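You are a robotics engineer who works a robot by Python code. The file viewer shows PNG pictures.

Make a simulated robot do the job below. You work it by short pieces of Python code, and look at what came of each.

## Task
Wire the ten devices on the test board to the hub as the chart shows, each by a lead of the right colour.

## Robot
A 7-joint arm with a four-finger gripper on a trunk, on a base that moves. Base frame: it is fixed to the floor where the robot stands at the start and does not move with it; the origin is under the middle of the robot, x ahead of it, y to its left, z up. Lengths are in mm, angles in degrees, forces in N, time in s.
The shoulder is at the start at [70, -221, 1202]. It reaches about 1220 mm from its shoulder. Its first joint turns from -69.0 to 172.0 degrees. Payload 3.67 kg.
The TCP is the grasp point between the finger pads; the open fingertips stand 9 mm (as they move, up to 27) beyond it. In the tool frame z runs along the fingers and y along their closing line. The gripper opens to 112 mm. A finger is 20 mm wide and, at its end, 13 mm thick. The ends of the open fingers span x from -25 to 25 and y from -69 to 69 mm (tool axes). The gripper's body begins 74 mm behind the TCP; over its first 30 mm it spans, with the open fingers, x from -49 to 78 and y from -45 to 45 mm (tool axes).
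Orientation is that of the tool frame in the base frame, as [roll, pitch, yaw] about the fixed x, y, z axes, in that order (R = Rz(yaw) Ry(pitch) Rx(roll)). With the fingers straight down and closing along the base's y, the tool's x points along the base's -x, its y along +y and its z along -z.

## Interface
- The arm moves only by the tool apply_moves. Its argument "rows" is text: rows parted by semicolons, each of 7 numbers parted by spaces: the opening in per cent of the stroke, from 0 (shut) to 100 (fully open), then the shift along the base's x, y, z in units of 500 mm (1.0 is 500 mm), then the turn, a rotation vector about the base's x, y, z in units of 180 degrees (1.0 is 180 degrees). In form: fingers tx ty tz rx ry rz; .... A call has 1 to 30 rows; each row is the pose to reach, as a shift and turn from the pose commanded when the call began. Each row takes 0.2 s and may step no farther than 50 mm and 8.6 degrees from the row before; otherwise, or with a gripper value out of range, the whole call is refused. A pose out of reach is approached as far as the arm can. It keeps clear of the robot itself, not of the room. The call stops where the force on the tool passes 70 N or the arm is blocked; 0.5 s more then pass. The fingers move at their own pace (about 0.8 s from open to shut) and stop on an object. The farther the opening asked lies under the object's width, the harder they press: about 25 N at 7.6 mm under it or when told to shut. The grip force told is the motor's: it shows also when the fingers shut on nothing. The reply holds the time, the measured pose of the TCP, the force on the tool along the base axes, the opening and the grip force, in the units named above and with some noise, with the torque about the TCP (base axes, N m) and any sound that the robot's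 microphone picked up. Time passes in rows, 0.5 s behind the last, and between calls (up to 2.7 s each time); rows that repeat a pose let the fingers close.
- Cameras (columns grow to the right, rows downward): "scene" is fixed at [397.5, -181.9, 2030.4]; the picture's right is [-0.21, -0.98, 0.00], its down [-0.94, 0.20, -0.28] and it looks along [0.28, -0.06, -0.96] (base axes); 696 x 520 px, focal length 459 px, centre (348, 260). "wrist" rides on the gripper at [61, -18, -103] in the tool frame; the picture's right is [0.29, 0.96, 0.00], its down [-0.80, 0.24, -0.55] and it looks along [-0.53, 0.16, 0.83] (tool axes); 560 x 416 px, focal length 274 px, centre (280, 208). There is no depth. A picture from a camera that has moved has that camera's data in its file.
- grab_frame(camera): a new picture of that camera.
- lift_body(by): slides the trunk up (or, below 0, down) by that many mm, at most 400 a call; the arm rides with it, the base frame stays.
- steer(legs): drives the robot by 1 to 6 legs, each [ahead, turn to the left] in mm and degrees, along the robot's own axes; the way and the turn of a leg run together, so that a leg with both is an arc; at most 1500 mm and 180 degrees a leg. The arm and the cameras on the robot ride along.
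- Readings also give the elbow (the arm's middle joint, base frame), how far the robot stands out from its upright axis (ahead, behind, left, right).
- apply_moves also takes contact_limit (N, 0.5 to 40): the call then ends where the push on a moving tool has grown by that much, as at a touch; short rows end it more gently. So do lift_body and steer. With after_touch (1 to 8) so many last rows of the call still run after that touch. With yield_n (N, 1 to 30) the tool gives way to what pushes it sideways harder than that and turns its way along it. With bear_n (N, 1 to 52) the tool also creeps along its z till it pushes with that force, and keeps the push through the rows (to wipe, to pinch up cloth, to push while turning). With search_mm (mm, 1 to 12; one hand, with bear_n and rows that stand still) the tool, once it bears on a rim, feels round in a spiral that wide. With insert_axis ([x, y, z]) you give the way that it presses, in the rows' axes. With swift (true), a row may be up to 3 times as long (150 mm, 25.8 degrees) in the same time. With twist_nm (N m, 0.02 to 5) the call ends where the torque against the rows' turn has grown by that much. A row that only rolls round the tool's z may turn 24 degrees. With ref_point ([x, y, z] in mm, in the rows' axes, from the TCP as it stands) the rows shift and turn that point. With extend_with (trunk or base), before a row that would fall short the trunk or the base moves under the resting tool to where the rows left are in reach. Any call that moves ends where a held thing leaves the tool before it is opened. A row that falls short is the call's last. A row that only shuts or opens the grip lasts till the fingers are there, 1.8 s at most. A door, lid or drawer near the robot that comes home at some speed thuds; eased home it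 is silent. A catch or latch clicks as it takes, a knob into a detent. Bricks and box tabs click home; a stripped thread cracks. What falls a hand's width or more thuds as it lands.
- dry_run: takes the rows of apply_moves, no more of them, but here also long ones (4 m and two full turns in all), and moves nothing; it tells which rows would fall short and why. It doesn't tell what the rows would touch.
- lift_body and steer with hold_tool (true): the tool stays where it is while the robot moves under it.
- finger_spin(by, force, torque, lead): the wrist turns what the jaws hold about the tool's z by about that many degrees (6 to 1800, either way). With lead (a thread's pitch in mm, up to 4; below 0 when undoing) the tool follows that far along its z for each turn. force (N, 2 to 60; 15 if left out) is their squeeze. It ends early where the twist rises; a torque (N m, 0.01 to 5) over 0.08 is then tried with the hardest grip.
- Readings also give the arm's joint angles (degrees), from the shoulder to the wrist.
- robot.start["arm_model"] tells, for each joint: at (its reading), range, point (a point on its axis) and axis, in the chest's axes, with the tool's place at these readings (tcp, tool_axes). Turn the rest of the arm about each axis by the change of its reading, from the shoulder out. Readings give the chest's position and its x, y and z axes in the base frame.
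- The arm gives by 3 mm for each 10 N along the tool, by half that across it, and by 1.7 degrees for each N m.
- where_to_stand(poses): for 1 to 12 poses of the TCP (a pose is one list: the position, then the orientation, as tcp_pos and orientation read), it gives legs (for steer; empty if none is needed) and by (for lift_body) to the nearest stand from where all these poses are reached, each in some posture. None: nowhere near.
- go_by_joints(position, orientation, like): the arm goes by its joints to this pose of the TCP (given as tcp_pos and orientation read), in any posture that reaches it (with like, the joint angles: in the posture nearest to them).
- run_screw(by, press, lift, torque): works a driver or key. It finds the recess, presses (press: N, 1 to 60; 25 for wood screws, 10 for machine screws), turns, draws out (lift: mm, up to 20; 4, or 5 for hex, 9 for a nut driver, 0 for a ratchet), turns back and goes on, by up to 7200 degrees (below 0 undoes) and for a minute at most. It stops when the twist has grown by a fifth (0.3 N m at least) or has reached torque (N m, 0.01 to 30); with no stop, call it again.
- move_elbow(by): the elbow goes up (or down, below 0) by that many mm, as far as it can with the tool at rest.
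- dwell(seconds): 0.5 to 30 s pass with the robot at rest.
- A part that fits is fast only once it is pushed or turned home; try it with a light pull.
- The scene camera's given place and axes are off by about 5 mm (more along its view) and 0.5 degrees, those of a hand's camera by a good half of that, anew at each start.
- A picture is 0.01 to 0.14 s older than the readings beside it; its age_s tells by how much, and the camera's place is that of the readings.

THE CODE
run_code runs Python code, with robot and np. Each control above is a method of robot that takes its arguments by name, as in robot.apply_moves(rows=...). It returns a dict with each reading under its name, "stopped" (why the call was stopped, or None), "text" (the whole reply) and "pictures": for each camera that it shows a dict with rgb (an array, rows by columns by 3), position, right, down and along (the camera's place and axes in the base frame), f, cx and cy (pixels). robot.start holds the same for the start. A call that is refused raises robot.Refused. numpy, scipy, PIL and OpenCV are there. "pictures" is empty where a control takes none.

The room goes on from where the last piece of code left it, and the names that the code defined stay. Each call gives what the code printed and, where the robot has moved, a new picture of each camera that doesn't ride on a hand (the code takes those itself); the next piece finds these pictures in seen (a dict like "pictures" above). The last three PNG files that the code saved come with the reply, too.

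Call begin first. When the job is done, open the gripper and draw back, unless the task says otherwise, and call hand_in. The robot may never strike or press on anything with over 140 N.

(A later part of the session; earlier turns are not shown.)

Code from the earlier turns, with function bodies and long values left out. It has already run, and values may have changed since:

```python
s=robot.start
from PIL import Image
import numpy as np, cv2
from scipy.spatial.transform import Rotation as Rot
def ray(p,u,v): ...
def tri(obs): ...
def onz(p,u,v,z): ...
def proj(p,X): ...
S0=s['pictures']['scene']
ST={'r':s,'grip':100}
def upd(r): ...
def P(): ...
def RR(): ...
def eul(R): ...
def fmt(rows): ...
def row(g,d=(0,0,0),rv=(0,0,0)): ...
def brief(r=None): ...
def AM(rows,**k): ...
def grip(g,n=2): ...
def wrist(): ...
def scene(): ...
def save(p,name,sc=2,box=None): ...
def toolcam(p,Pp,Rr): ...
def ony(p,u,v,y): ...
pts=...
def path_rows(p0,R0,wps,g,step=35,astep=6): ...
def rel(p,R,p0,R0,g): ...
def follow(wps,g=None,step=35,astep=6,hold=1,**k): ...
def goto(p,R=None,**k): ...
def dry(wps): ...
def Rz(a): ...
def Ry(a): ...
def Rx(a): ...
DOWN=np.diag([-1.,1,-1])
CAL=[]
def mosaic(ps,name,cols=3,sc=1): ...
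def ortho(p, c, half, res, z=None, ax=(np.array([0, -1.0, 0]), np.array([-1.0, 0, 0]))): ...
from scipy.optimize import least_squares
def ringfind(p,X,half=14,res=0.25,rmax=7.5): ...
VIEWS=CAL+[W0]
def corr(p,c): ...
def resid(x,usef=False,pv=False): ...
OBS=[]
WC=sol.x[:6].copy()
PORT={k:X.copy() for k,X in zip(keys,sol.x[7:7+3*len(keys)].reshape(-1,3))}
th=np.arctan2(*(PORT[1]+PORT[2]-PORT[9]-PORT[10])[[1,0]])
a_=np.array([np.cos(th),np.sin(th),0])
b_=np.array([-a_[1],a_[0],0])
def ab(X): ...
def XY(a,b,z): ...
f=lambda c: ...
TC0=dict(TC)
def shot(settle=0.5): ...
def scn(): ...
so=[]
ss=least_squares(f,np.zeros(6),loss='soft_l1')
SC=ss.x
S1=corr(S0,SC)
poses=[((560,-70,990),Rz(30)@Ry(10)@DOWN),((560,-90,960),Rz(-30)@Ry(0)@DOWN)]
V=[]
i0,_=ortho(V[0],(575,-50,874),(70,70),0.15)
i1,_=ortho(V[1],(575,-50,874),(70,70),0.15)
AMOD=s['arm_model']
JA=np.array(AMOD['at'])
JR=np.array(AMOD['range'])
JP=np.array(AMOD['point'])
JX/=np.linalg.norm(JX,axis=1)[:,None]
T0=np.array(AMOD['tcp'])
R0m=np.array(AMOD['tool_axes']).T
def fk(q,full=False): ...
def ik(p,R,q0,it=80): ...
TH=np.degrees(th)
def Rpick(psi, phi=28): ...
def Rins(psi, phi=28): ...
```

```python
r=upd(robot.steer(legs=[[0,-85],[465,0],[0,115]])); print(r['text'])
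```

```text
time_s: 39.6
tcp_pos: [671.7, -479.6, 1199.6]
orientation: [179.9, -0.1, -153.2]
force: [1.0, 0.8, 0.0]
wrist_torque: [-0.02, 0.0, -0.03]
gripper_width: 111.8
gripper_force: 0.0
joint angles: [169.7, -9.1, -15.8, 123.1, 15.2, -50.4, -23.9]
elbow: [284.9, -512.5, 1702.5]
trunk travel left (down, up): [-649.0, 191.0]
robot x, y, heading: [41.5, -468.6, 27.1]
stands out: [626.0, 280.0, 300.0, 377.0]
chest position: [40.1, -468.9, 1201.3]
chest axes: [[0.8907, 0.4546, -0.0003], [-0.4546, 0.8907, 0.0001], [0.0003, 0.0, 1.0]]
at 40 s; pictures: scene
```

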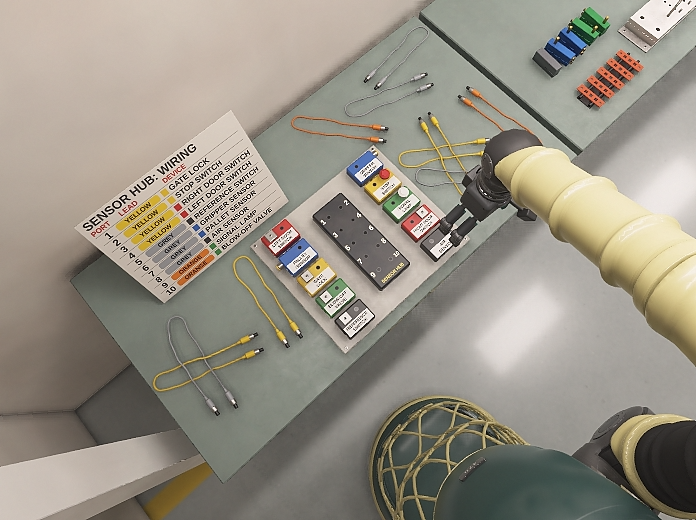

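```python
def Rpick(psi,phi=28):   # plug heading psi (deg from a), tool z phi below level, +x (camera) up
    return Rz(TH+psi)@Ry(-(90-phi))@Rz(180)@DOWN
def Rins(psi,phi=28):    # plug down; hand leans toward heading psi+180 ; +x side is low side
    return Rz(TH+psi)@Ry(-phi)@DOWN
def Rtop(psi): return Rz(TH+psi)@DOWN
def portcheck(p,half=5,ks=None,pr=True):
    out={}
    for k,X in PORT.items():
        if ks is not None and k not in ks: continue
        uv=proj(p,X)
        if not(12<uv[0]<548 and 12<uv[1]<404) or (X-p['position'])@p['along']<30: continue
        uv,sc,Xf=ringfind(p,X,half=half)
        if sc>0.72: out[k]=(uv,Xf-X)
    if pr: print({k:tuple(np.round(ab(v[1])[:2],1).tolist()) for k,v in out.items()})
    return out
p=shot(); portcheck(p)
from PIL import ImageDraw
def plan(p,c=(620,-630),half=(660,360),res=1.0,z=872,name='a.png',grid=100):
    im,G=ortho(p,XY(c[0],c[1],z),half,res,ax=(-b_,-a_))
    hx,hy=(half,half) if np.isscalar(half) else half
    I=Image.fromarray(im);d=ImageDraw.Draw(I)
    if grid:
        for bb in range(int(np.ceil((c[1]-hx)/grid))*grid,int(c[1]+hx)+1,grid):
            u=(c[1]+hx-bb)/res; d.line([(u,0),(u,8)],fill=(255,0,0)); d.text((u+2,8),str(bb),fill=(255,0,0))
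            for aa in range(int(np.ceil((c[0]-hy)/grid))*grid,int(c[0]+hy)+1,grid):
                v=(c[0]+hy-aa)/res; d.line([(u-2,v),(u+2,v)],fill=(255,0,0));d.line([(u,v-2),(u,v+2)],fill=(255,0,0))
        for aa in range(int(np.ceil((c[0]-hy)/grid))*grid,int(c[0]+hy)+1,grid):
            v=(c[0]+hy-aa)/res; d.text((2,v-5),str(aa),fill=(255,0,0))
    if name: I.save(name)
    return np.array(I)
plan(S1,res=0.8)
def chest():
    r=ST['r']; return np.array(r['chest position']),np.array(r['chest axes']).T
print(Rpick(0)[:,2]@a_,Rpick(0)[:,0])
for nm,(a,b) in {'L':(500,-380),'R':(500,-900)}.items():
    for psi in (-90,-60,-30,0,30,60,90):
        for sg in (1,-1):
            y=psi+180 if sg>0 else psi-180
            n=4
            wps=[(XY(a,b,1100),Rtop(y*i/n)) for i in range(1,n+1)]+[(XY(a,b,1000),Rpick(psi)),(XY(a,b,895),Rpick(psi))]
            # rows are absolute rotvecs from start; fine for the dry run
            try: t=dry(wps)
            except Exception as e: t=str(e)
            print(nm,psi,y,t[:230].replace('\n',' | '))
```

```text
{1: (2.9, 2.1), 2: (2.4, 1.9), 3: (2.2, 2.0), 4: (2.4, 1.9), 5: (2.3, 2.1), 6: (2.4, 2.1), 7: (2.0, 1.7), 8: (2.0, 1.7), 9: (1.9, 2.0), 10: (1.7, 1.7), 'ref': (1.5, 2.3), 'blow': (2.0, 2.3), 'gate': (2.3, 2.4), 'pal': (2.6, 2.5), 'grip': (2.8, 1.6), 'left': (2.9, 2.5), 'stop': (2.7, 1.4), 'lamp': (2.2, 1.7), 'rdoor': (2.1, 1.5), 'air': (1.9, 1.5)}
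0.8829475928589268 [0.41 0.24 0.88]
L -90 90 would fall short: row 5 (row 5: the arm would meet the robot's body; short by 55.0 mm and 37.0 degrees; another posture of the arm reaches the last pose; with extend_with the robot looks for a place from which the rows are in reac
L -90 -270 every row is in reach
L -60 120 would fall short: row 5 (row 5: the arm would meet the robot's body; short by 61.0 mm and 45.0 degrees; another posture of the arm reaches the last pose; with extend_with the robot looks for a place from which the rows are in reac
L -60 -240 would fall short: row 3, 4 (row 3: the arm would meet the robot's body; short by 0.0 mm and 31.0 degrees; another posture of the arm reaches the last pose; with extend_with the robot looks for a place from which the rows are in re
L -30 150 would fall short: row 5 (row 5: the arm would meet the robot's body; short by 50.0 mm and 40.0 degrees; another posture of the arm reaches the last pose; with extend_with the robot looks for a place from which the rows are in reac
L -30 -210 would fall short: row 3 (row 3: the arm would meet the robot's body; short by 1.0 mm and 8.0 degrees; another posture of the arm reaches the last pose; with extend_with the robot looks for a place from which the rows are in reach)
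L 0 180 would fall short: row 4, 5, 6 (row 4: the arm would meet the robot's body; short by 0.0 mm and 31.0 degrees; another posture of the arm reaches the last pose; with extend_with the robot looks for a place from which the rows are in
L 0 -180 would fall short: row 4, 5, 6 (row 4: the arm would meet the robot's body; short by 0.0 mm and 34.0 degrees; another posture of the arm reaches the last pose; with extend_with the robot looks for a place from which the rows are in
L 30 210 every row is in reach
L 30 -150 would fall short: row 4 (row 4: the arm would meet the robot's body; short by 0.0 mm and 3.0 degrees; another posture of the arm reaches the last pose; with extend_with the robot looks for a place from which the rows are in reach)
L 60 240 would fall short: row 3, 4 (row 3: the arm would meet the robot's body; short by 0.0 mm and 31.0 degrees; another posture of the arm reaches the last pose; with extend_with the robot looks for a place from which the rows are in re
L 60 -120 every row is in reach
L 90 270 would fall short: row 3 (row 3: the arm would meet the robot's body; short by 0.0 mm and 8.0 degrees; another posture of the arm reaches the last pose; with extend_with the robot looks for a place from which the rows are in reach)
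L 90 -90 every row is in reach
R -90 90 would fall short: row 5 (row 5: the arm would meet the robot's body; short by 27.0 mm and 18.0 degrees; another posture of the arm reaches the last pose; with extend_with the robot looks for a place from which the rows are in reac
R -90 -270 every row is in reach
R -60 120 every row is in reach
R -60 -240 every row is in reach
R -30 150 would fall short: row 5 (row 5: the arm would meet the robot's body; short by 24.0 mm and 19.0 degrees; another posture of the arm reaches the last pose; with extend_with the robot looks for a place from which the rows are in reac
R -30 -210 would fall short: row 6 (row 6: joint 5 at its end (1 is at the shoulder); short by 32.0 mm and 0.0 degrees; another posture of the arm reaches the last pose; with extend_with the robot looks for a place from which the rows are in
R 0 180 every row is in reach
R 0 -180 every row is in reach
R 30 210 every row is in reach
R 30 -150 every row is in reach
R 60 240 every row is in reach
R 60 -120 every row is in reach
R 90 270 every row is in reach
R 90 -90 every row is in reach
at 40 s; pictures: scene, a.png
```

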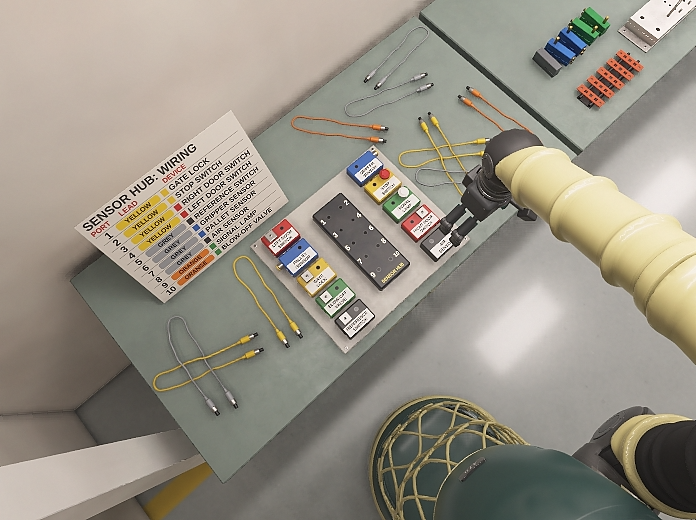

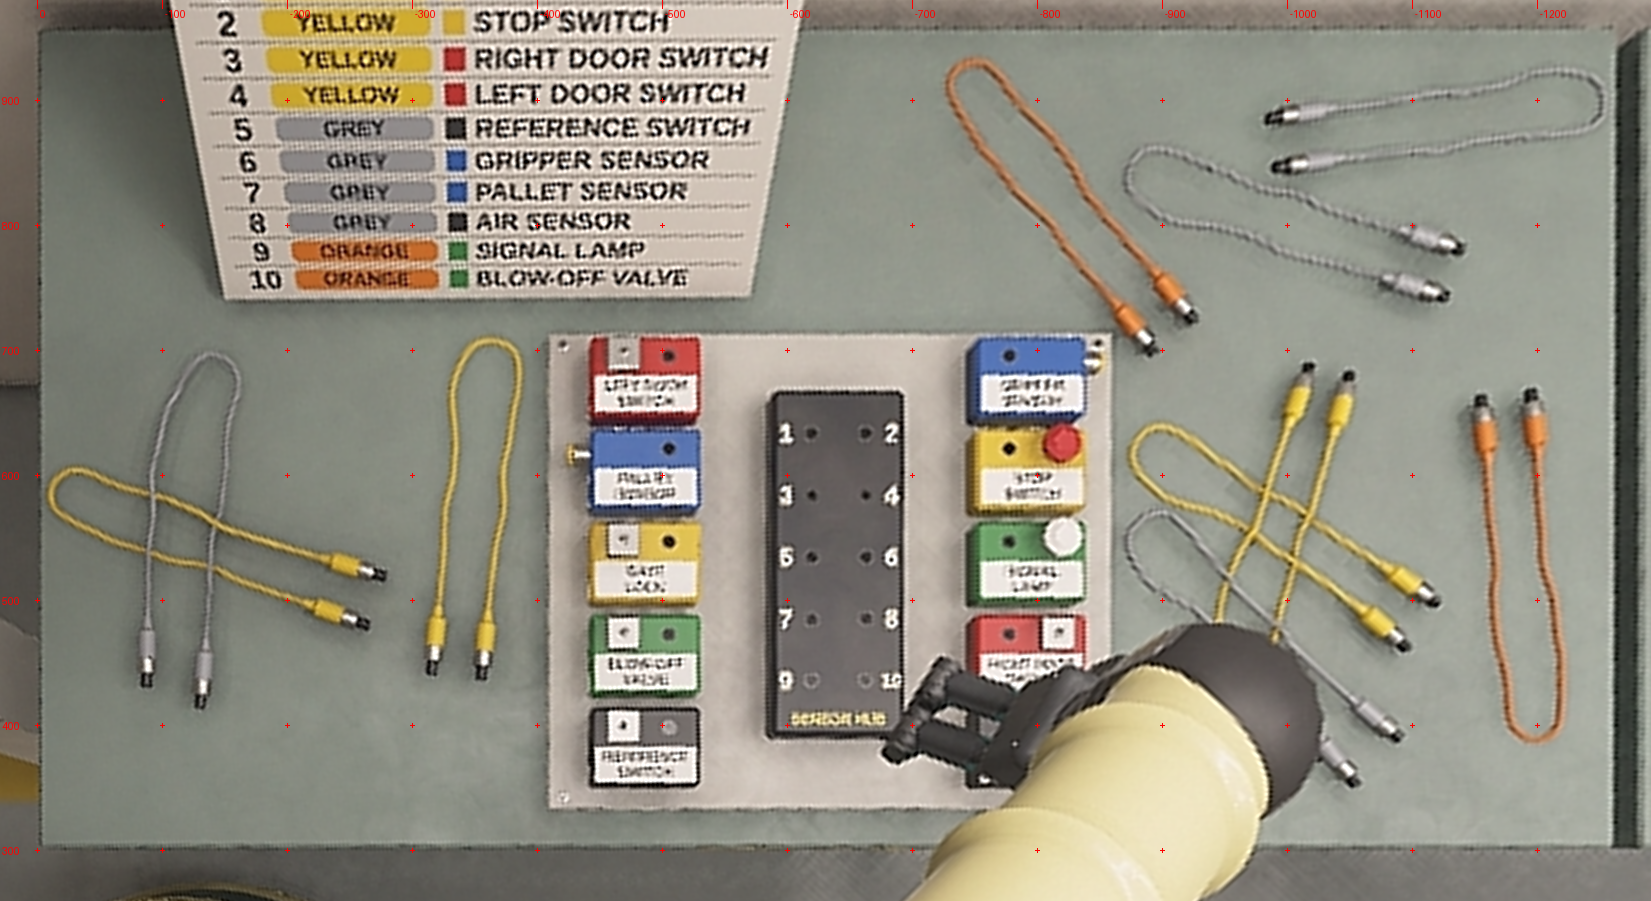

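```python
def tochest(p,R,dz=0):
    c,A=chest(); return A.T@(np.array(p)-c-np.array([0,0,dz])),A.T@R
def swivel(q):
    p,R,pts,ax=fk(q,True); S=pts[1];E=pts[3];W=pts[5]
    n=(W-S)/np.linalg.norm(W-S);up=np.array([0,0,1.])-n*n[2];up/=np.linalg.norm(up);rt=np.cross(n,up)
    return np.degrees(np.arctan2((E-S)@rt,(E-S)@up)),E
def rodr(ax,a):
    K=np.array([[0,-ax[2],ax[1]],[ax[2],0,-ax[0]],[-ax[1],ax[0],0]]);a=np.radians(a)
    return np.eye(3)+np.sin(a)*K+(1-np.cos(a))*K@K
def fk(q,full=False):
    R=np.eye(3);t=np.zeros(3);pts=[];axs=[]
    for i in range(7):
        pts.append(R@JP[i]+t);axs.append(R@JX[i])
        Ri=rodr(JX[i],q[i]-JA[i])
        t=t+R@(JP[i]-Ri@JP[i]);R=R@Ri
    p=R@T0+t;Rt=R@R0m
    return (p,Rt,np.array(pts),np.array(axs)) if full else (p,Rt)
def iks(p,R,sw,q0,it=40):
    q=np.array(q0,float)
    for k in range(it):
        pc,Rc,pts,axs=fk(q,True)
        s0=swivel(q)[0]
        g=np.array([(swivel(q+np.eye(7)[i]*0.1)[0]-s0)/0.1 if i<5 else 0 for i in range(7)])
        e=np.r_[(p-pc)/300,Rot.from_matrix(R@Rc.T).as_rotvec(),np.radians(sw-s0)]
        if np.abs(e).max()<1e-3: break
        J=np.vstack([np.cross(axs,pc-pts).T/300,axs.T,g])
        dq=J.T@np.linalg.solve(J@J.T+1e-4*np.eye(7),e)
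        dq*=min(1,0.5/np.abs(dq).max()); q=q+np.degrees(dq)
    q[[2,4,6]]=(q[[2,4,6]]+180)%360-180
    return q,np.abs(e).max()
def scan(p,R,dz=0,sws=(0,20,40,60,80,100,120)):
    pc,Rc=tochest(p,R,dz);q=np.array([150,10,-20,100,0,-40,0.]);out=[]
    for sw in sws:
        q,e=iks(pc,Rc,sw,q)
        if q[5]>0: q[4]=(q[4]+360)%360-180;q[6]=(q[6]+360)%360-180;q[5]=-q[5]
        out.append((sw,q.copy(),e,swivel(q)[1][2]+chest()[0][2]+dz))
    return out
def show(nm,p,R,**k):
    print(nm)
    for sw,q,e,ez in scan(p,R,**k):
        m=np.min(np.minimum(q-JR[:,0],JR[:,1]-q))
        print('   ',sw,np.round(q).astype(int),'margin %d'%m,'ez %d'%ez,'' if e<0.01 else 'X')
sws=(0,30,60,90)
show('ins hub',XY(527,-633,960),Rins(0),sws=sws)
show('ins left',XY(600,-500,960),Rins(0),sws=sws)
for psi in(-90,-45,0,30): show('L %d'%psi,XY(500,-350,895),Rpick(psi),sws=sws)
for psi in(-30,0,45,90): show('R %d'%psi,XY(500,-920,895),Rpick(psi),sws=sws)
```

```text
ins hub
    0 [ 142   -3    4  119 -172   -6  173] margin -7 ez 1586 
    30 [ 136   21   22  119 -110  -27   96] margin 24 ez 1531 
    60 [ 120   42   47  119 -112  -53   81] margin 24 ez 1380 
    90 [  86   51   89  119 -120  -77   69] margin 24 ez 1175 
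ins left
    0 [138 -11  12 106 -66  -7  78] margin 11 ez 1552 
    30 [129  10  31 106 -95 -31  90] margin 33 ez 1502 
    60 [ 112   27   56  106 -107  -56   83] margin 37 ez 1364 
    90 [  87   34   89  106 -120  -78   72] margin 36 ez 1176 
L -90
    0 [118 -37  18  75 -44 -87 -28] margin -14 ez 1361 
    30 [ 109  -22   38   75  -67 -103  -18] margin 1 ez 1325 
    60 [  95  -10   58   75  -89 -121  -14] margin -5 ez 1227 
    90 [  79   -4   81   75 -116 -139  -19] margin -24 ez 1094 
L -45
    0 [130 -37  26 100 -83 -63 -23] margin -13 ez 1435 
    30 [ 116  -18   40  100 -101  -86  -24] margin 4 ez 1389 
    60 [  99   -4   58  100 -121 -108  -33] margin 6 ez 1263 
    90 [  79    5   78  100 -148 -125  -51] margin -10 ez 1091 
L 0
    0 [ 131  -29   23  118 -144  -56   -5] margin -6 ez 1471 
    30 [ 118   -8   36  118 -147  -72  -29] margin 15 ez 1419 
    60 [ 101   10   54  118 -156  -85  -53] margin 7 ez 1279 
    90 [  78   20   77  118 -170  -93  -78] margin -5 ez 1088 
L 30
    0 [129 -21  16 121 173 -58   1] margin -8 ez 1474 
    30 [119   2  31 121 178 -55 -32] margin -13 ez 1423 
    60 [ 102   21   51  121 -177  -56  -65] margin -12 ez 1281 
    90 [  76   32   79  121 -172  -58  -97] margin -8 ez 1087 
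R -30
    0 [ 127   13  -10  123 -170  -59   -1] margin -5 ez 1476 
    30 [ 128   39    6  123 -168  -64  -31] margin -3 ez 1424 
    60 [ 115   63   33  123 -169  -70  -60] margin -5 ez 1281 
    90 [  49   72  111  123 -173  -74  -88] margin -9 ez 1086 
R 0
    0 [129  22 -17 120 147 -58   3] margin 16 ez 1474 
    30 [134  47  -3 120 153 -44 -27] margin 10 ez 1422 
    60 [128  72  19 120 172 -35 -68] margin -7 ez 1280 
    90 [  18   78  144  120 -164  -37 -114] margin 0 ez 1087 
R 45
    0 [127  30 -21 103  86 -62  21] margin 41 ez 1442 
    30 [134  52  -5 103  63 -38  30] margin 36 ez 1395 
    60 [127  74  21 103  11 -23  68] margin 41 ez 1267 
    90 [ 20  78 147 103 -52 -32 118] margin 0 ez 1091 
R 90
    0 [117  30 -14  79  46 -85  28] margin 30 ez 1373 
    30 [118  48   9  79  20 -74  44] margin 41 ez 1336 
    60 [103  64  46  79  -9 -72  65] margin 43 ez 1233 
    90 [ 58  68 111  79 -36 -80  83] margin 35 ez 1094
at 40 s; pictures: none, as the robot has not moved
```

```python
r=goto(XY(450,-640,1150),Rtop(0)); brief()
r=upd(robot.move_elbow(by=-70)); brief(); print(r['elbow'],swivel(r['joint angles'])[0])
cal2=[(XY(480,-633,1040),Rins(0,10)),(XY(440,-633,1060),Rins(0,-15)),(XY(520,-680,1030),Rins(60,10)),(XY(520,-700,1080),Rins(90,-15)),(XY(520,-600,1030),Rins(-50,10)),(XY(520,-580,1050),Rins(-90,-15)),(XY(560,-640,1040),Rins(-120,-35)),(XY(480,-633,1100),Rins(0,0))]
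print(dry(cal2))
CAL2=[]
for p,R in cal2:
    r=goto(p,R); brief()
    if r['stopped']: break
    CAL2.append(shot()); portcheck(CAL2[-1])
mosaic(CAL2,'a.png',3,1)
```

```text
t 41.8 p [710.2, -325.9, 1150.8] o [179.8, -0.1, -149.7] F [-0.1, 0.3, -0.9] T [-0.02, -0.01, -0.02] w 111.8 gf 0.2 stop None J [159.3, -12.2, -4.1, 112.5, 17.3, -48.6, -14.6]
t 44.5 p [710.2, -326.0, 1150.9] o [179.9, 0.0, -149.7] F [-0.5, 0.3, 0.7] T [-0.04, -0.05, -0.02] w 111.8 gf 0.0 stop None J [150.9, 27.0, 28.6, 112.6, -42.6, -58.8, 38.1]
[531.0, -715.5, 1596.1] 37.17895090742296
every row is in reach
t 46.1 p [734.4, -305.2, 1038.0] o [-179.9, 9.9, -150.0] F [-0.1, 0.0, 0.6] T [-0.05, 0.0, -0.01] w 111.8 gf 0.0 stop None J [144.8, 21.0, 22.3, 116.5, -55.3, -37.2, 48.2]
{1: (-1.8, 0.6), 2: (-1.7, 0.5), 3: (-1.9, 0.6), 4: (-1.9, 0.5), 5: (-2.0, 0.6), 6: (-2.0, 0.5), 7: (-2.2, 0.5), 8: (-2.2, 0.4), 9: (-2.4, 0.5), 'ref': (-2.5, 0.9), 'blow': (-2.2, 0.9), 'gate': (-1.9, 0.9), 'pal': (-1.6, 1.1), 'left': (-1.5, 1.1)}
t 48.4 p [698.7, -322.8, 1060.9] o [-180.0, -15.0, -149.7] F [0.4, 0.2, -0.4] T [-0.04, 0.01, 0.0] w 111.8 gf 0.1 stop None J [139.5, 25.0, 29.7, 108.4, -38.0, -64.8, 35.5]
{1: (1.0, 1.9), 2: (1.2, 2.0), 3: (0.9, 2.0), 4: (1.1, 1.9), 5: (0.9, 2.0), 6: (0.9, 2.0), 7: (0.8, 1.9), 8: (0.8, 1.8), 10: (0.7, 1.8), 'ref': (0.5, 2.0), 'blow': (0.7, 2.1), 'gate': (0.9, 2.2), 'pal': (1.0, 2.2), 'air': (0.6, 1.5)}
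t 51.8 p [789.0, -329.2, 1030.8] o [179.9, 9.9, -89.9] F [0.5, -0.8, -0.3] T [0.02, -0.01, 0.03] w 111.8 gf 0.1 stop None J [132.0, 40.6, 38.2, 108.1, -60.7, -53.4, -18.3]
{1: (-1.2, 0.1), 2: (-1.2, 0.2), 3: (-1.3, 0.3), 4: (-1.3, 0.2), 5: (-1.4, 0.3), 6: (-1.4, 0.4), 7: (-1.5, 0.4), 8: (-1.6, 0.4), 9: (-1.8, 0.5), 10: (-1.8, 0.4), 'blow': (-1.4, 0.6), 'gate': (-1.3, 0.5), 'pal': (-1.2, 0.5), 'grip': (-1.5, 0.1), 'left': (-1.3, 0.3)}
t 54.3 p [803.6, -342.0, 1080.8] o [179.9, -14.8, -59.6] F [-0.6, -0.1, -0.6] T [0.01, -0.03, 0.02] w 111.8 gf 0.1 stop None J [135.2, 30.7, 37.5, 104.3, -66.0, -71.9, -42.8]
{2: (-1.6, 0.7), 3: (-1.7, 0.7), 4: (-1.7, 0.6), 5: (-1.7, 0.7), 6: (-1.7, 0.6), 7: (-1.8, 0.5), 8: (-2.0, 0.5), 9: (-2.0, 0.6), 10: (-2.0, 0.6), 'ref': (-1.8, 0.5), 'blow': (-1.7, 0.6), 'gate': (-1.7, 0.6), 'grip': (-1.9, 0.6), 'stop': (-1.7, 0.5), 'lamp': (-2.0, 0.7), 'rdoor': (-1.8, 0.5), 'air': (-2.2, 0.5)}
t 60.4 p [752.2, -254.5, 1029.9] o [-179.8, 10.0, 160.2] F [-0.2, 0.0, -0.1] T [-0.02, 0.01, 0.0] w 111.8 gf 0.1 stop None J [142.6, 7.4, 19.7, 108.1, -42.5, -40.3, 91.4]
{1: (-0.1, -0.7), 2: (0.1, -1.0), 3: (-0.3, -0.7), 4: (-0.3, -1.0), 5: (-0.7, -0.7), 6: (-0.7, -1.0), 7: (-1.0, -0.8), 8: (-1.1, -1.1), 10: (-1.5, -1.1), 'gate': (-0.5, 0.1), 'pal': (0.0, 0.1), 'grip': (-0.0, -1.8), 'left': (0.5, 0.1), 'stop': (-0.3, -1.8), 'lamp': (-0.9, -1.9), 'air': (-1.7, -1.9)}
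t 63.2 p [740.3, -241.0, 1050.4] o [179.7, -15.1, 120.4] F [0.1, -0.2, 0.3] T [-0.04, -0.02, -0.03] w 111.8 gf 0.1 stop None J [140.8, 18.6, 22.5, 105.5, -20.0, -41.2, 108.6]
{1: (-0.6, 0.4), 2: (-0.5, 0.3), 3: (-0.7, 0.4), 4: (-0.6, 0.1), 5: (-0.7, 0.2), 6: (-0.7, 0.1), 7: (-1.0, 0.1), 8: (-0.9, -0.0), 9: (-1.1, 0.0), 10: (-1.0, -0.1), 'blow': (-1.1, 0.4), 'gate': (-0.8, 0.5), 'pal': (-0.8, 0.6), 'grip': (-0.4, -0.1), 'left': (-0.8, 0.7), 'stop': (-0.4, -0.2), 'lamp': (-0.7, -0.4)}
t 66.1 p [804.0, -270.8, 1040.8] o [-179.8, -34.7, 90.0] F [-0.1, -0.9, -0.7] T [0.02, 0.01, -0.01] w 111.8 gf 0.0 stop None J [139.0, 31.3, 20.4, 108.0, -10.1, -23.1, 117.7]
{1: (-1.7, 1.7), 2: (-1.7, 1.6), 3: (-2.0, 1.6), 4: (-1.9, 1.5), 5: (-2.1, 1.6), 6: (-2.1, 1.3), 7: (-2.4, 1.5), 8: (-2.4, 1.3), 'ref': (-2.8, 1.9), 'blow': (-2.4, 1.9), 'gate': (-2.2, 2.0), 'pal': (-1.9, 2.1), 'left': (-1.8, 2.1), 'stop': (-1.7, 1.0)}
t 72.2 p [733.5, -306.0, 1100.5] o [-180.0, -0.3, -150.0] F [-0.1, 0.9, 0.9] T [0.04, 0.02, 0.03] w 111.8 gf 0.1 stop None J [141.1, 30.2, 35.0, 109.7, -51.5, -60.1, 44.2]
{1: (-1.4, 0.2), 2: (-1.3, 0.2), 3: (-1.4, 0.0), 4: (-1.2, 0.2), 5: (-1.2, 0.1), 6: (-1.2, 0.1), 7: (-1.1, -0.2), 8: (-1.1, 0.0), 9: (-1.1, -0.1), 10: (-1.0, -0.0), 'ref': (-1.2, -0.3), 'blow': (-1.2, -0.2), 'gate': (-1.4, -0.2), 'pal': (-1.5, -0.0), 'left': (-1.8, -0.0), 'rdoor': (-0.9, 0.2)}
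at 73 s; pictures: scene, a.png
```

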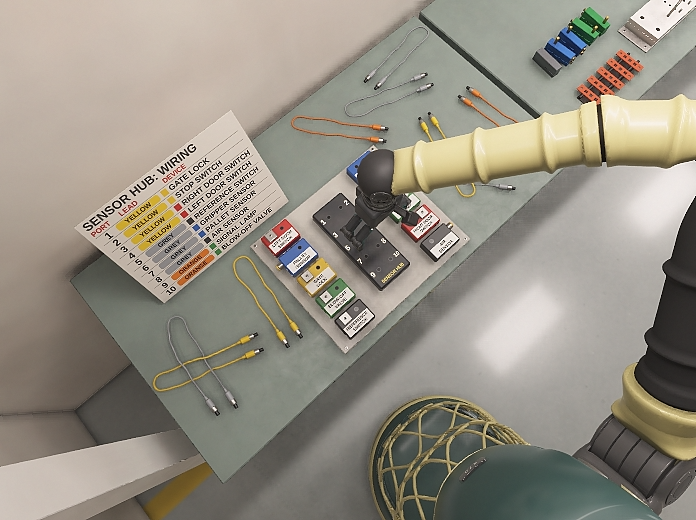

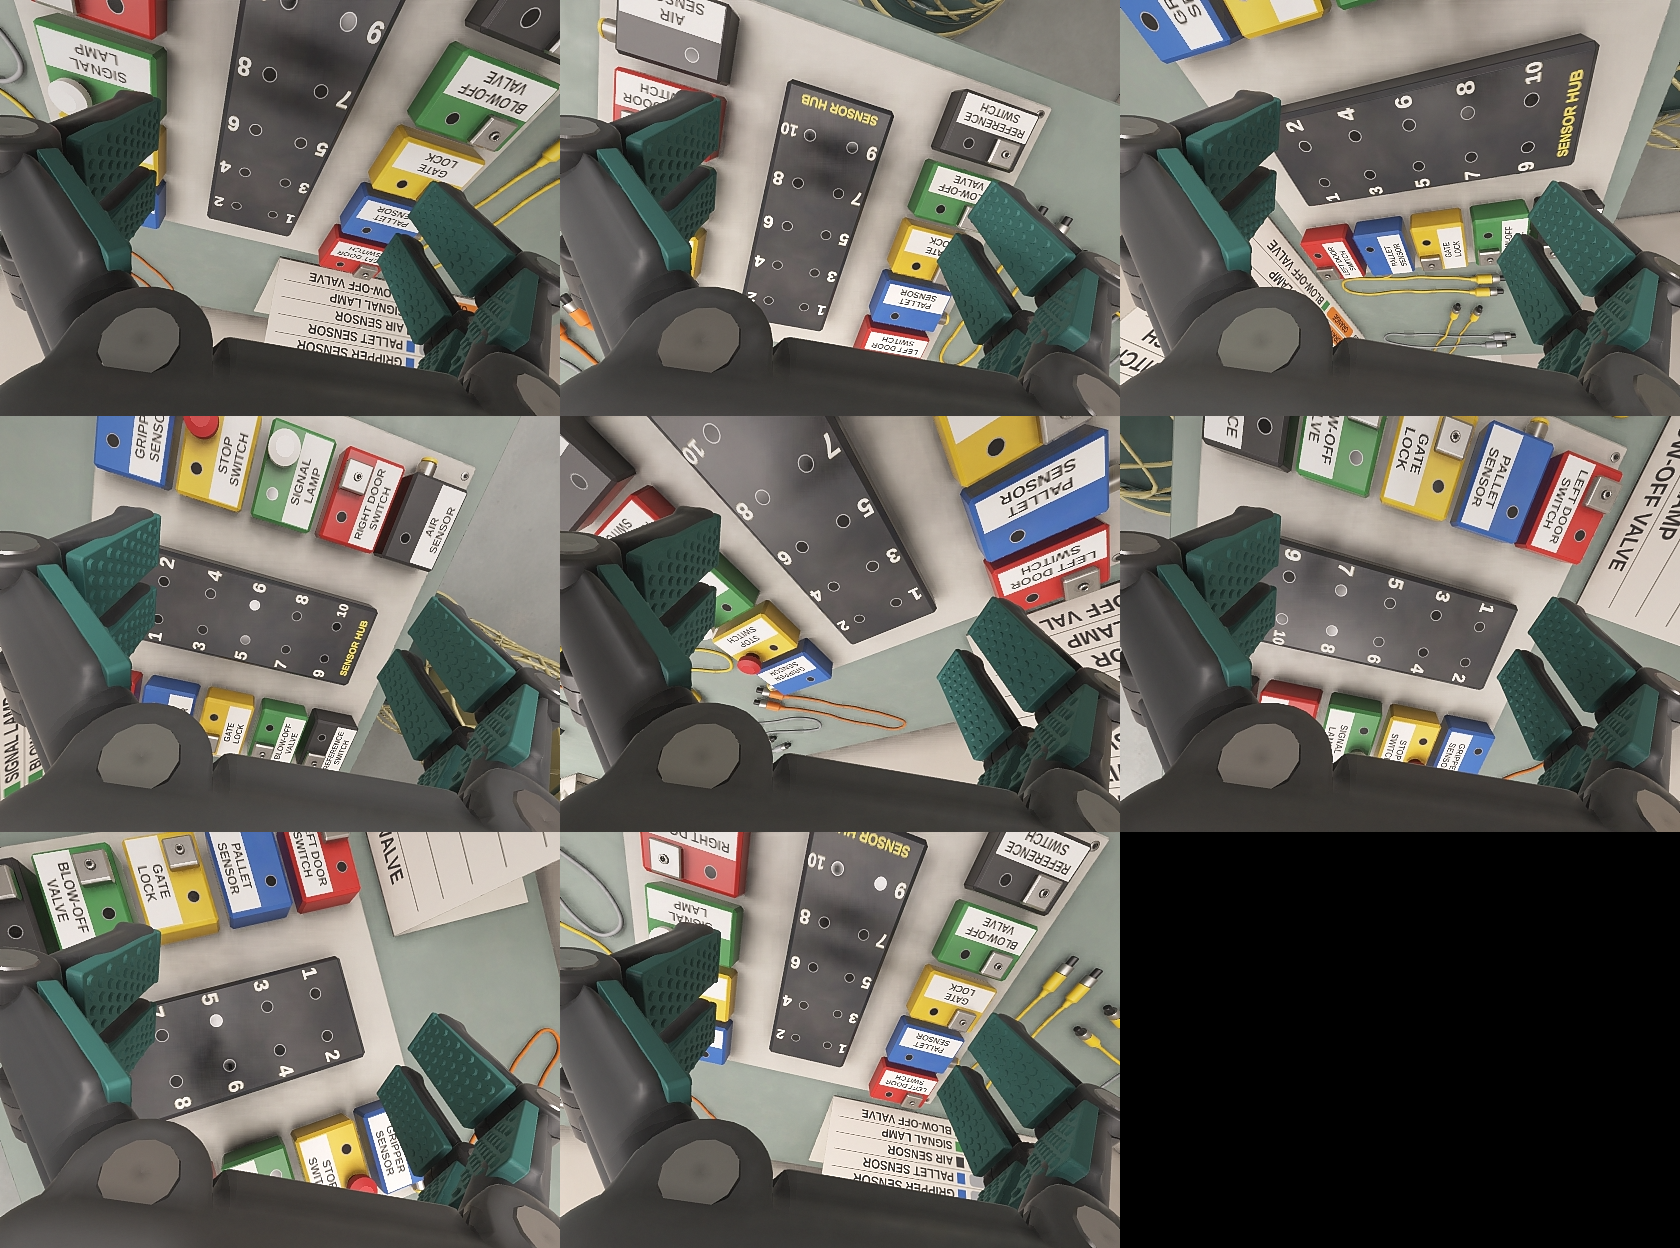

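```python
ps=[wrist() for i in range(6)]
print(np.array([p['position'] for p in ps]).std(0), np.degrees(np.array([p['along'] for p in ps]).std(0)))
rs=[robot.dwell(seconds=0.5) for i in range(8)]
print(np.array([r['tcp_pos'] for r in rs]), np.array([r['orientation'] for r in rs]))
ps=[]
for i in range(6):
    upd(robot.dwell(seconds=0.5)); ps.append(wrist())
print(np.array([p['position'] for p in ps]), np.degrees(np.array([p['along'] for p in ps]).std(0)))
def uncorr(p,c):
    Rc=np.array([p['right'],p['down'],p['along']]).T@Rot.from_rotvec(c[3:6],degrees=True).as_matrix().T
    q=dict(p); q.update(position=np.array(p['position'])-Rc@c[:3],right=Rc[:,0],down=Rc[:,1],along=Rc[:,2]); return q
V2=[uncorr(p,WC) for p in CAL2]
ALLV=VIEWS+V2; OBS2=list(OBS)
for i,p in enumerate(CAL2):
    for k,(uv,_) in portcheck(p,pr=False).items(): OBS2.append((len(VIEWS)+i,k,uv))
def grid(g):
    # g: a,b,z,theta,scale
    loc={}
    for k in range(1,11): loc[k]=(96-48*((k-1)//2),21 if k%2 else -21)
    for i,k in enumerate(['ref','blow','gate','pal','left']): loc[k]=(-132+72*i,132)
    for i,k in enumerate(['air','rdoor','lamp','stop','grip']): loc[k]=(-132+72*i,-132)
    return {k:XY(g[0],g[1],g[2])+Rz(g[3])@XY(v[0]*g[4],v[1]*g[4],0) for k,v in loc.items()}
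def res2(x,fixs):
    c=x[:7]; g=np.r_[x[7:11],1+x[11]/100]; g2=g+np.r_[x[12:16],0]; d=x[16:].reshape(-1,6)
    G1,G2=grid(g),grid(g2)
    cams=[corr(corr(p,c),d[i]) for i,p in enumerate(ALLV)]
    e=[(proj(cams[vi],(G1 if vi<len(VIEWS) else G2)[k])-uv)/0.1 for vi,k,uv in OBS2]
    return np.r_[np.ravel(e),(d/np.array([.6,.6,.6,.08,.08,.08])).ravel(),x[6]/0.1,x[11]/(0.01 if fixs else 2),x[12:16]/np.array([3,3,1,.3])]
for fixs in (False,True):
    x0=np.r_[WC,0,527,-633,902.5,0,0,np.zeros(4),np.zeros(6*len(ALLV))]
    so2=least_squares(res2,x0,args=(fixs,),loss='soft_l1')
    print(so2.x[:16],so2.cost,np.median(np.abs(so2.fun[:2*len(OBS2)]))*.1)
    print('sd',np.sqrt(np.diag(np.linalg.inv(so2.jac.T@so2.jac)))[:16])
print(so2.x[16:].reshape(-1,6))
```

```text
[0. 0. 0.] [0. 0. 0.]
[[ 733.6 -305.6 1100.3]
 [ 733.6 -305.6 1100.3]
 [ 733.6 -305.6 1100.3]
 [ 733.6 -305.6 1100.3]
 [ 733.6 -305.6 1100.3]
 [ 733.6 -305.6 1100.3]
 [ 733.6 -305.6 1100.3]
 [ 733.6 -305.6 1100.3]] [[-180.    -0.3 -150. ]
 [-180.    -0.3 -150. ]
 [-180.    -0.3 -150. ]
 [-180.    -0.3 -150. ]
 [-180.    -0.3 -150. ]
 [-180.    -0.3 -150. ]
 [-180.    -0.3 -150. ]
 [-180.    -0.3 -150. ]]
[[ 691.5 -351.8 1203.5]
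 [ 691.5 -351.8 1203.5]
 [ 691.6 -351.8 1203.5]
 [ 691.6 -351.8 1203.5]
 [ 691.6 -351.8 1203.5]
 [ 691.5 -351.8 1203.5]] [0. 0. 0.]
[  -3.85   -2.43    5.65    0.01    0.08   -0.11    0.02  526.91 -633.24  902.46    0.1     0.14   -1.05    0.46    0.3     0.03] 52.84050940493309 0.024280385822379458
sd [0.36 0.53 1.24 0.03 0.04 0.08 0.06 0.43 0.41 1.14 0.09 0.31 0.58 0.46 0.47 0.05]
[  -3.89   -2.44    6.      0.01    0.08   -0.12    0.02  526.81 -633.27  902.6     0.1     0.     -0.91    0.48    0.22    0.03] 52.94810380636544 0.02460825345565354
sd [0.35 0.53 0.99 0.03 0.04 0.08 0.06 0.38 0.41 1.11 0.09 0.01 0.5  0.46 0.44 0.05]
[[-0.14  0.56  0.29 -0.06 -0.03 -0.03]
 [ 0.46 -0.12 -0.63 -0.02 -0.01 -0.03]
 [-0.14  0.06  0.64  0.05 -0.01  0.  ]
 [ 0.19  0.13  0.77  0.02 -0.    0.08]
 [-0.    0.22 -0.93 -0.02 -0.01 -0.  ]
 [-0.46 -0.03 -1.06  0.04 -0.05 -0.01]
 [ 0.01 -0.52  0.63  0.05  0.06  0.  ]
 [-0.04  0.61  0.67  0.04 -0.   -0.04]
 [-1.03 -1.91 -0.7   0.01  0.02  0.02]
 [ 0.12  0.18  0.17 -0.    0.02 -0.06]
 [-0.53 -0.13 -0.19 -0.03  0.   -0.01]
 [ 0.85 -1.61  0.01 -0.05  0.01 -0.06]
 [-0.46 -0.16 -0.06 -0.   -0.01  0.06]
 [ 0.64  0.85  0.56 -0.01  0.01  0.05]
 [ 0.46  0.07 -0.81 -0.01  0.01  0.06]]
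at 80 s; pictures: scene
```

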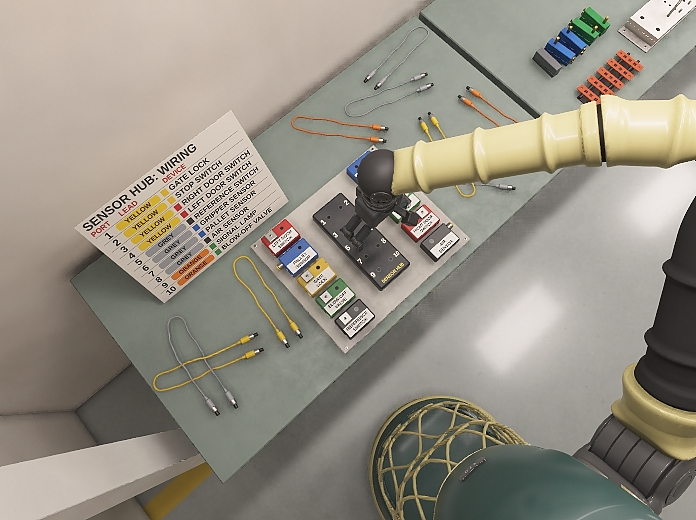

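```python
def cam_from_tool(Pp,Rr,T):
    return dict(position=Pp+Rr@T['position'],right=Rr@T['right'],down=Rr@T['down'],along=Rr@T['along'],f=T['f'],cx=T['cx'],cy=T['cy'])
def orthon(T):
    M=np.array([T['right'],T['down'],T['along']]).T;U,_,Vt=np.linalg.svd(M);M=U@Vt
    T=dict(T);T.update(right=M[:,0],down=M[:,1],along=M[:,2]);return T
tcs=[toolcam(p,p['P'],p['R']) for p in V2]
print(np.array([t['position'] for t in tcs]))
Tn=dict(TC0)
for k in ('position','right','down','along'): Tn[k]=np.mean([t[k] for t in tcs],0)
Tn=orthon(Tn); print(Tn)
print(np.array([Rot.from_matrix(np.array([Tn['right'],Tn['down'],Tn['along']])@np.array([t['right'],t['down'],t['along']]).T).as_rotvec(degrees=True) for t in tcs]))
O2=[(vi-len(VIEWS),k,uv) for vi,k,uv in OBS2 if vi>=len(VIEWS)]
def res3(x,mode):
    c=x[:6];G=grid(np.r_[x[6:10],1]);d=x[10:].reshape(-1,6)
    base=V2 if mode==0 else [cam_from_tool(p['P'],p['R'],Tn) for p in V2]
    cams=[corr(corr(p,c),d[i]) for i,p in enumerate(base)]
    e=[(proj(cams[vi],G[k])-uv)/0.1 for vi,k,uv in O2]
    return np.r_[np.ravel(e),(d/np.array([.6,.6,.6,.08,.08,.08])).ravel()]
for mode in (0,1):
    s3=least_squares(res3,np.r_[WC,527,-633,902.5,0,np.zeros(48)],args=(mode,),loss='soft_l1')
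    print(mode,s3.x[:10],s3.cost);print(s3.x[10:].reshape(-1,6))
```

```text
[[  61.37  -17.11 -104.78]
 [  61.66  -16.43 -104.4 ]
 [  59.44  -18.79 -104.  ]
 [  61.79  -18.1  -105.24]
 [  59.76  -20.02 -106.22]
 [  62.66  -18.25 -104.99]
 [  63.43  -19.26 -103.31]
 [  60.06  -19.1  -102.89]]
{'position': array([  61.27,  -18.38, -104.48]), 'right': array([0.29, 0.96, 0.  ]), 'down': array([-0.8 ,  0.24, -0.55]), 'along': array([-0.53,  0.16,  0.83]), 'f': 273.8, 'cx': 280.0, 'cy': 208.0}
[[ 0.02  0.05 -0.04]
 [-0.03 -0.05 -0.08]
 [ 0.02 -0.04  0.22]
 [ 0.01  0.01 -0.05]
 [ 0.13  0.09  0.  ]
 [-0.01 -0.04 -0.12]
 [-0.02 -0.09  0.02]
 [-0.13  0.07  0.05]]
0 [  -3.88   -2.24    5.41   -0.      0.1    -0.13  525.76 -632.83  903.49    0.15] 27.570249715153746
[[-0.12  0.76  0.7   0.05 -0.01 -0.04]
 [-1.04 -2.04 -0.74  0.02  0.01  0.01]
 [ 0.18  0.39  0.26  0.    0.02 -0.06]
 [-0.39 -0.11 -0.17 -0.02 -0.   -0.01]
 [ 0.66 -1.43  0.08 -0.05  0.   -0.06]
 [-0.59 -0.13 -0.06  0.01 -0.02  0.06]
 [ 0.61  0.73  0.52 -0.01 -0.01  0.04]
 [ 0.42  0.11 -0.82 -0.01  0.    0.06]]
1 [  -4.05   -4.25    9.32   -0.01    0.02    0.01  526.15 -633.33  898.99   -0.04] 30.17828372104201
[[ 1.25  0.25  0.2   0.08  0.01 -0.08]
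 [ 0.33 -1.05 -0.17 -0.02  0.02 -0.03]
 [-0.43  0.11  0.63  0.03 -0.07  0.15]
 [-0.06 -0.03 -0.9  -0.02  0.02 -0.03]
 [-0.77 -0.33 -1.03  0.08  0.04 -0.07]
 [ 0.13  0.18 -0.65 -0.01 -0.01 -0.03]
 [ 0.33  0.59  0.83 -0.04 -0.02  0.1 ]
 [-0.45 -0.09  0.99 -0.12  0.01  0.09]]
at 80 s; pictures: none, as the robot has not moved
```

```python
WC=np.array([-3.88,-2.4,5.8,0,0.08,-0.12]); GRID=np.array([525.9,-632.8,902.8,0.13,1.0]); PORT=grid(GRID)
def touch(d,dist,lim=3,stepmm=1.0,g=None):
    g=ST['grip'] if g is None else g
    d=np.array(d,float);d/=np.linalg.norm(d)
    done=0
    while done<dist-1e-6:
        n=int(min(30,np.ceil((dist-done)/stepmm)))
        r=AM([row(g,d*stepmm*(i+1)) for i in range(n)],contact_limit=lim)
        done+=n*stepmm
        if r['stopped']: break
    return r
def fmean(t=0.6):
    r=upd(robot.dwell(seconds=t)); return np.array(r.get('mean force',r['force']))
goto(XY(380,-300,1000),Rtop(0),g=12.5); brief()
goto(XY(380,-300,905),Rtop(0)); brief()
r=touch((0,0,-1),30); print(r['text'])
print(fmean(),P())
for i in range(4):
    AM([row(12.5,(0,0,0.5))]*2); print(fmean(),P())
```

```text
t 82.7 p [480.4, -67.3, 1000.1] o [179.9, 0.1, -149.7] F [0.0, -0.9, 0.8] T [-0.03, 0.02, 0.01] w 14.0 gf 0.1 stop None J [134.1, -1.4, 47.7, 110.5, -47.5, -44.8, 72.4]
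t 84.0 p [478.7, -68.8, 904.6] o [179.9, -0.1, -149.8] F [-0.8, 0.1, 0.5] T [0.0, -0.02, 0.01] w 13.5 gf 0.0 stop None J [128.4, -6.9, 41.9, 110.1, -52.3, -36.3, 76.2]
time_s: 88.4
tcp_pos: [478.7, -69.7, 886.8]
orientation: [179.9, -0.1, -149.8]
force: [-0.3, -0.1, 0.1]
wrist_torque: [0.03, 0.0, -0.02]
gripper_width: 13.8
gripper_force: 0.1
joint angles: [127.2, -7.8, 41.0, 109.8, -53.4, -35.0, 77.1]
elbow: [536.2, -357.2, 1492.1]
joints allow a turn about the tool's z of: [60.0, -260.0]
trunk travel left (down, up): [-650.0, 190.0]
robot x, y, heading: [41.5, -468.6, 27.1]
stands out: [625.0, 280.0, 300.0, 300.0]
chest position: [39.2, -468.6, 1201.2]
chest axes: [[0.8911, 0.4537, -0.0001], [-0.4537, 0.8911, 0.0001], [0.0002, 0.0, 1.0]]
stopped in row 20: the force on the tool changed by as much as was asked; the commanded pose now lies on the row's line, as far along as the tool got
[-0.53 -0.26  0.7 ] [478.8 -69.7 886.8]
[-0.38  0.12  0.85] [478.8 -69.7 886.8]
[ 0.04  0.03 -0.31] [479.  -68.7 887.3]
[ 0.26 -0.24  0.17] [479.  -68.7 887.2]
[-0.11  0.09  0.01] [478.4 -69.  889. ]
at 93 s; pictures: scene
```

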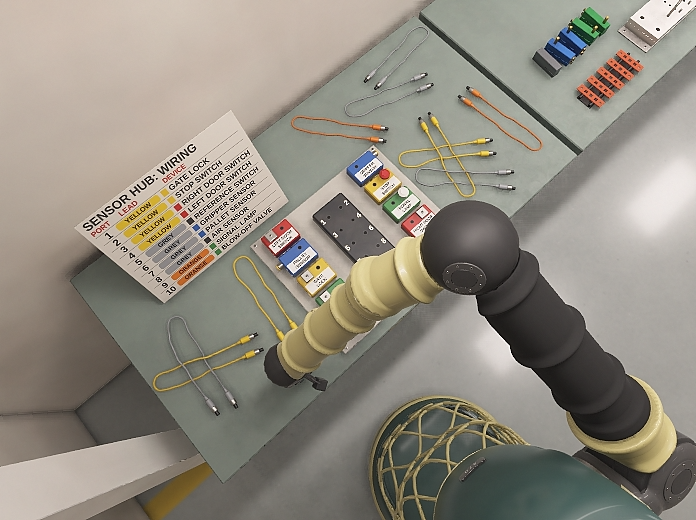

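```python
goto(XY(420,-320,1020),Rtop(0)); brief()
def dry(wps,step=120,astep=20):
    p0,R0=P(),RR()
    poses=path_rows(p0,R0,wps,0,step,astep)
    while len(poses)>30:
        step*=1.3;astep*=1.3;poses=path_rows(p0,R0,wps,0,step,astep)
    return robot.dry_run(rows=fmt([rel(p,R,p0,R0,ST['grip']) for p,R in poses]))['text']
for psi in (-20,-30,-45):
    print(psi,dry([(XY(420,-320,1000),Rpick(psi)),(XY(400,-320,900),Rpick(psi))]))
```

```text
t 94.8 p [524.6, -64.3, 1018.0] o [179.9, -0.1, -149.8] F [0.9, -0.3, -0.2] T [-0.03, -0.01, 0.0] w 13.8 gf 0.1 stop None J [133.2, 1.3, 47.0, 106.9, -46.6, -48.5, 67.4]
-20 every row is in reach
-30 every row is in reach
-45 every row is in reach
at 95 s; pictures: scene
```

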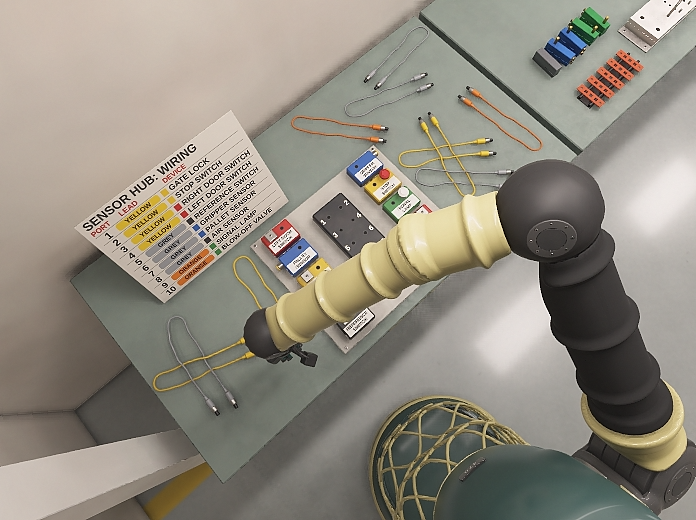

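```python
r=goto(XY(400,-320,1000),Rpick(-30)); brief()
res_t={}
for phi in (28,55):
    zc=864.8+22*np.sin(np.radians(phi))+25*np.cos(np.radians(phi))
    goto(XY(370,-320,zc+40),Rpick(-30,phi)); goto(XY(370,-320,zc+10),Rpick(-30,phi)); brief()
    if phi==28: sc_=scn(); w_=shot()
    r=touch((0,0,-1),20,lim=2.5,stepmm=0.7); brief(); print(phi,'pred',zc,fmean(),P())
    goto(P()+[0,0,50])
save(w_,'a.png'); u=proj(sc_,XY(330,-280,920)); save(sc_,'b.png',5,(u[0]-90,u[1]-90,u[0]+90,u[1]+90))
```

```text
t 100.7 p [506.6, -75.7, 1000.8] o [-179.8, -62.2, 0.5] F [-0.6, 0.3, 0.3] T [-0.02, 0.0, -0.02] w 13.8 gf 0.1 stop None J [128.0, -15.0, 52.2, 118.7, -105.8, -88.1, -24.2]
t 102.6 p [481.1, -89.2, 906.1] o [179.4, -61.9, 0.7] F [0.0, 0.2, -0.3] T [0.0, 0.01, 0.0] w 13.6 gf 0.0 stop None J [114.6, -16.7, 50.0, 117.4, -112.2, -96.2, -18.4]
t 107.5 p [480.9, -90.1, 894.6] o [179.4, -62.1, 0.7] F [-0.4, 0.0, 1.5] T [0.0, -0.01, 0.01] w 13.7 gf 0.0 stop stopped in row 19: the force on the tool changed by as much as was asked; the commanded pose now lies on the row's line, as far along as the tool got J [113.7, -17.1, 49.3, 117.1, -112.7, -96.3, -17.7]
28 pred 897.2020642027627 [ 0.07 -0.32  1.27] [480.9 -90.1 894.6]
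t 111.0 p [480.5, -89.3, 906.7] o [180.0, -34.7, 0.1] F [0.1, 0.8, -0.5] T [0.02, 0.03, 0.03] w 13.6 gf 0.1 stop None J [112.6, -2.2, 58.2, 118.3, -105.2, -79.8, -32.1]
t 115.0 p [482.4, -89.8, 895.8] o [180.0, -34.8, 0.1] F [0.3, -0.7, 1.4] T [0.01, -0.02, -0.02] w 13.6 gf 0.0 stop stopped in row 18: the force on the tool changed by as much as was asked; the commanded pose now lies on the row's line, as far along as the tool got J [111.7, -2.3, 57.5, 118.1, -106.2, -79.7, -31.7]
55 pred 897.1607558831339 [ 0.11 -0.19  0.42] [480.9 -90.  896.7]
at 117 s; pictures: scene, a.png, b.png
```

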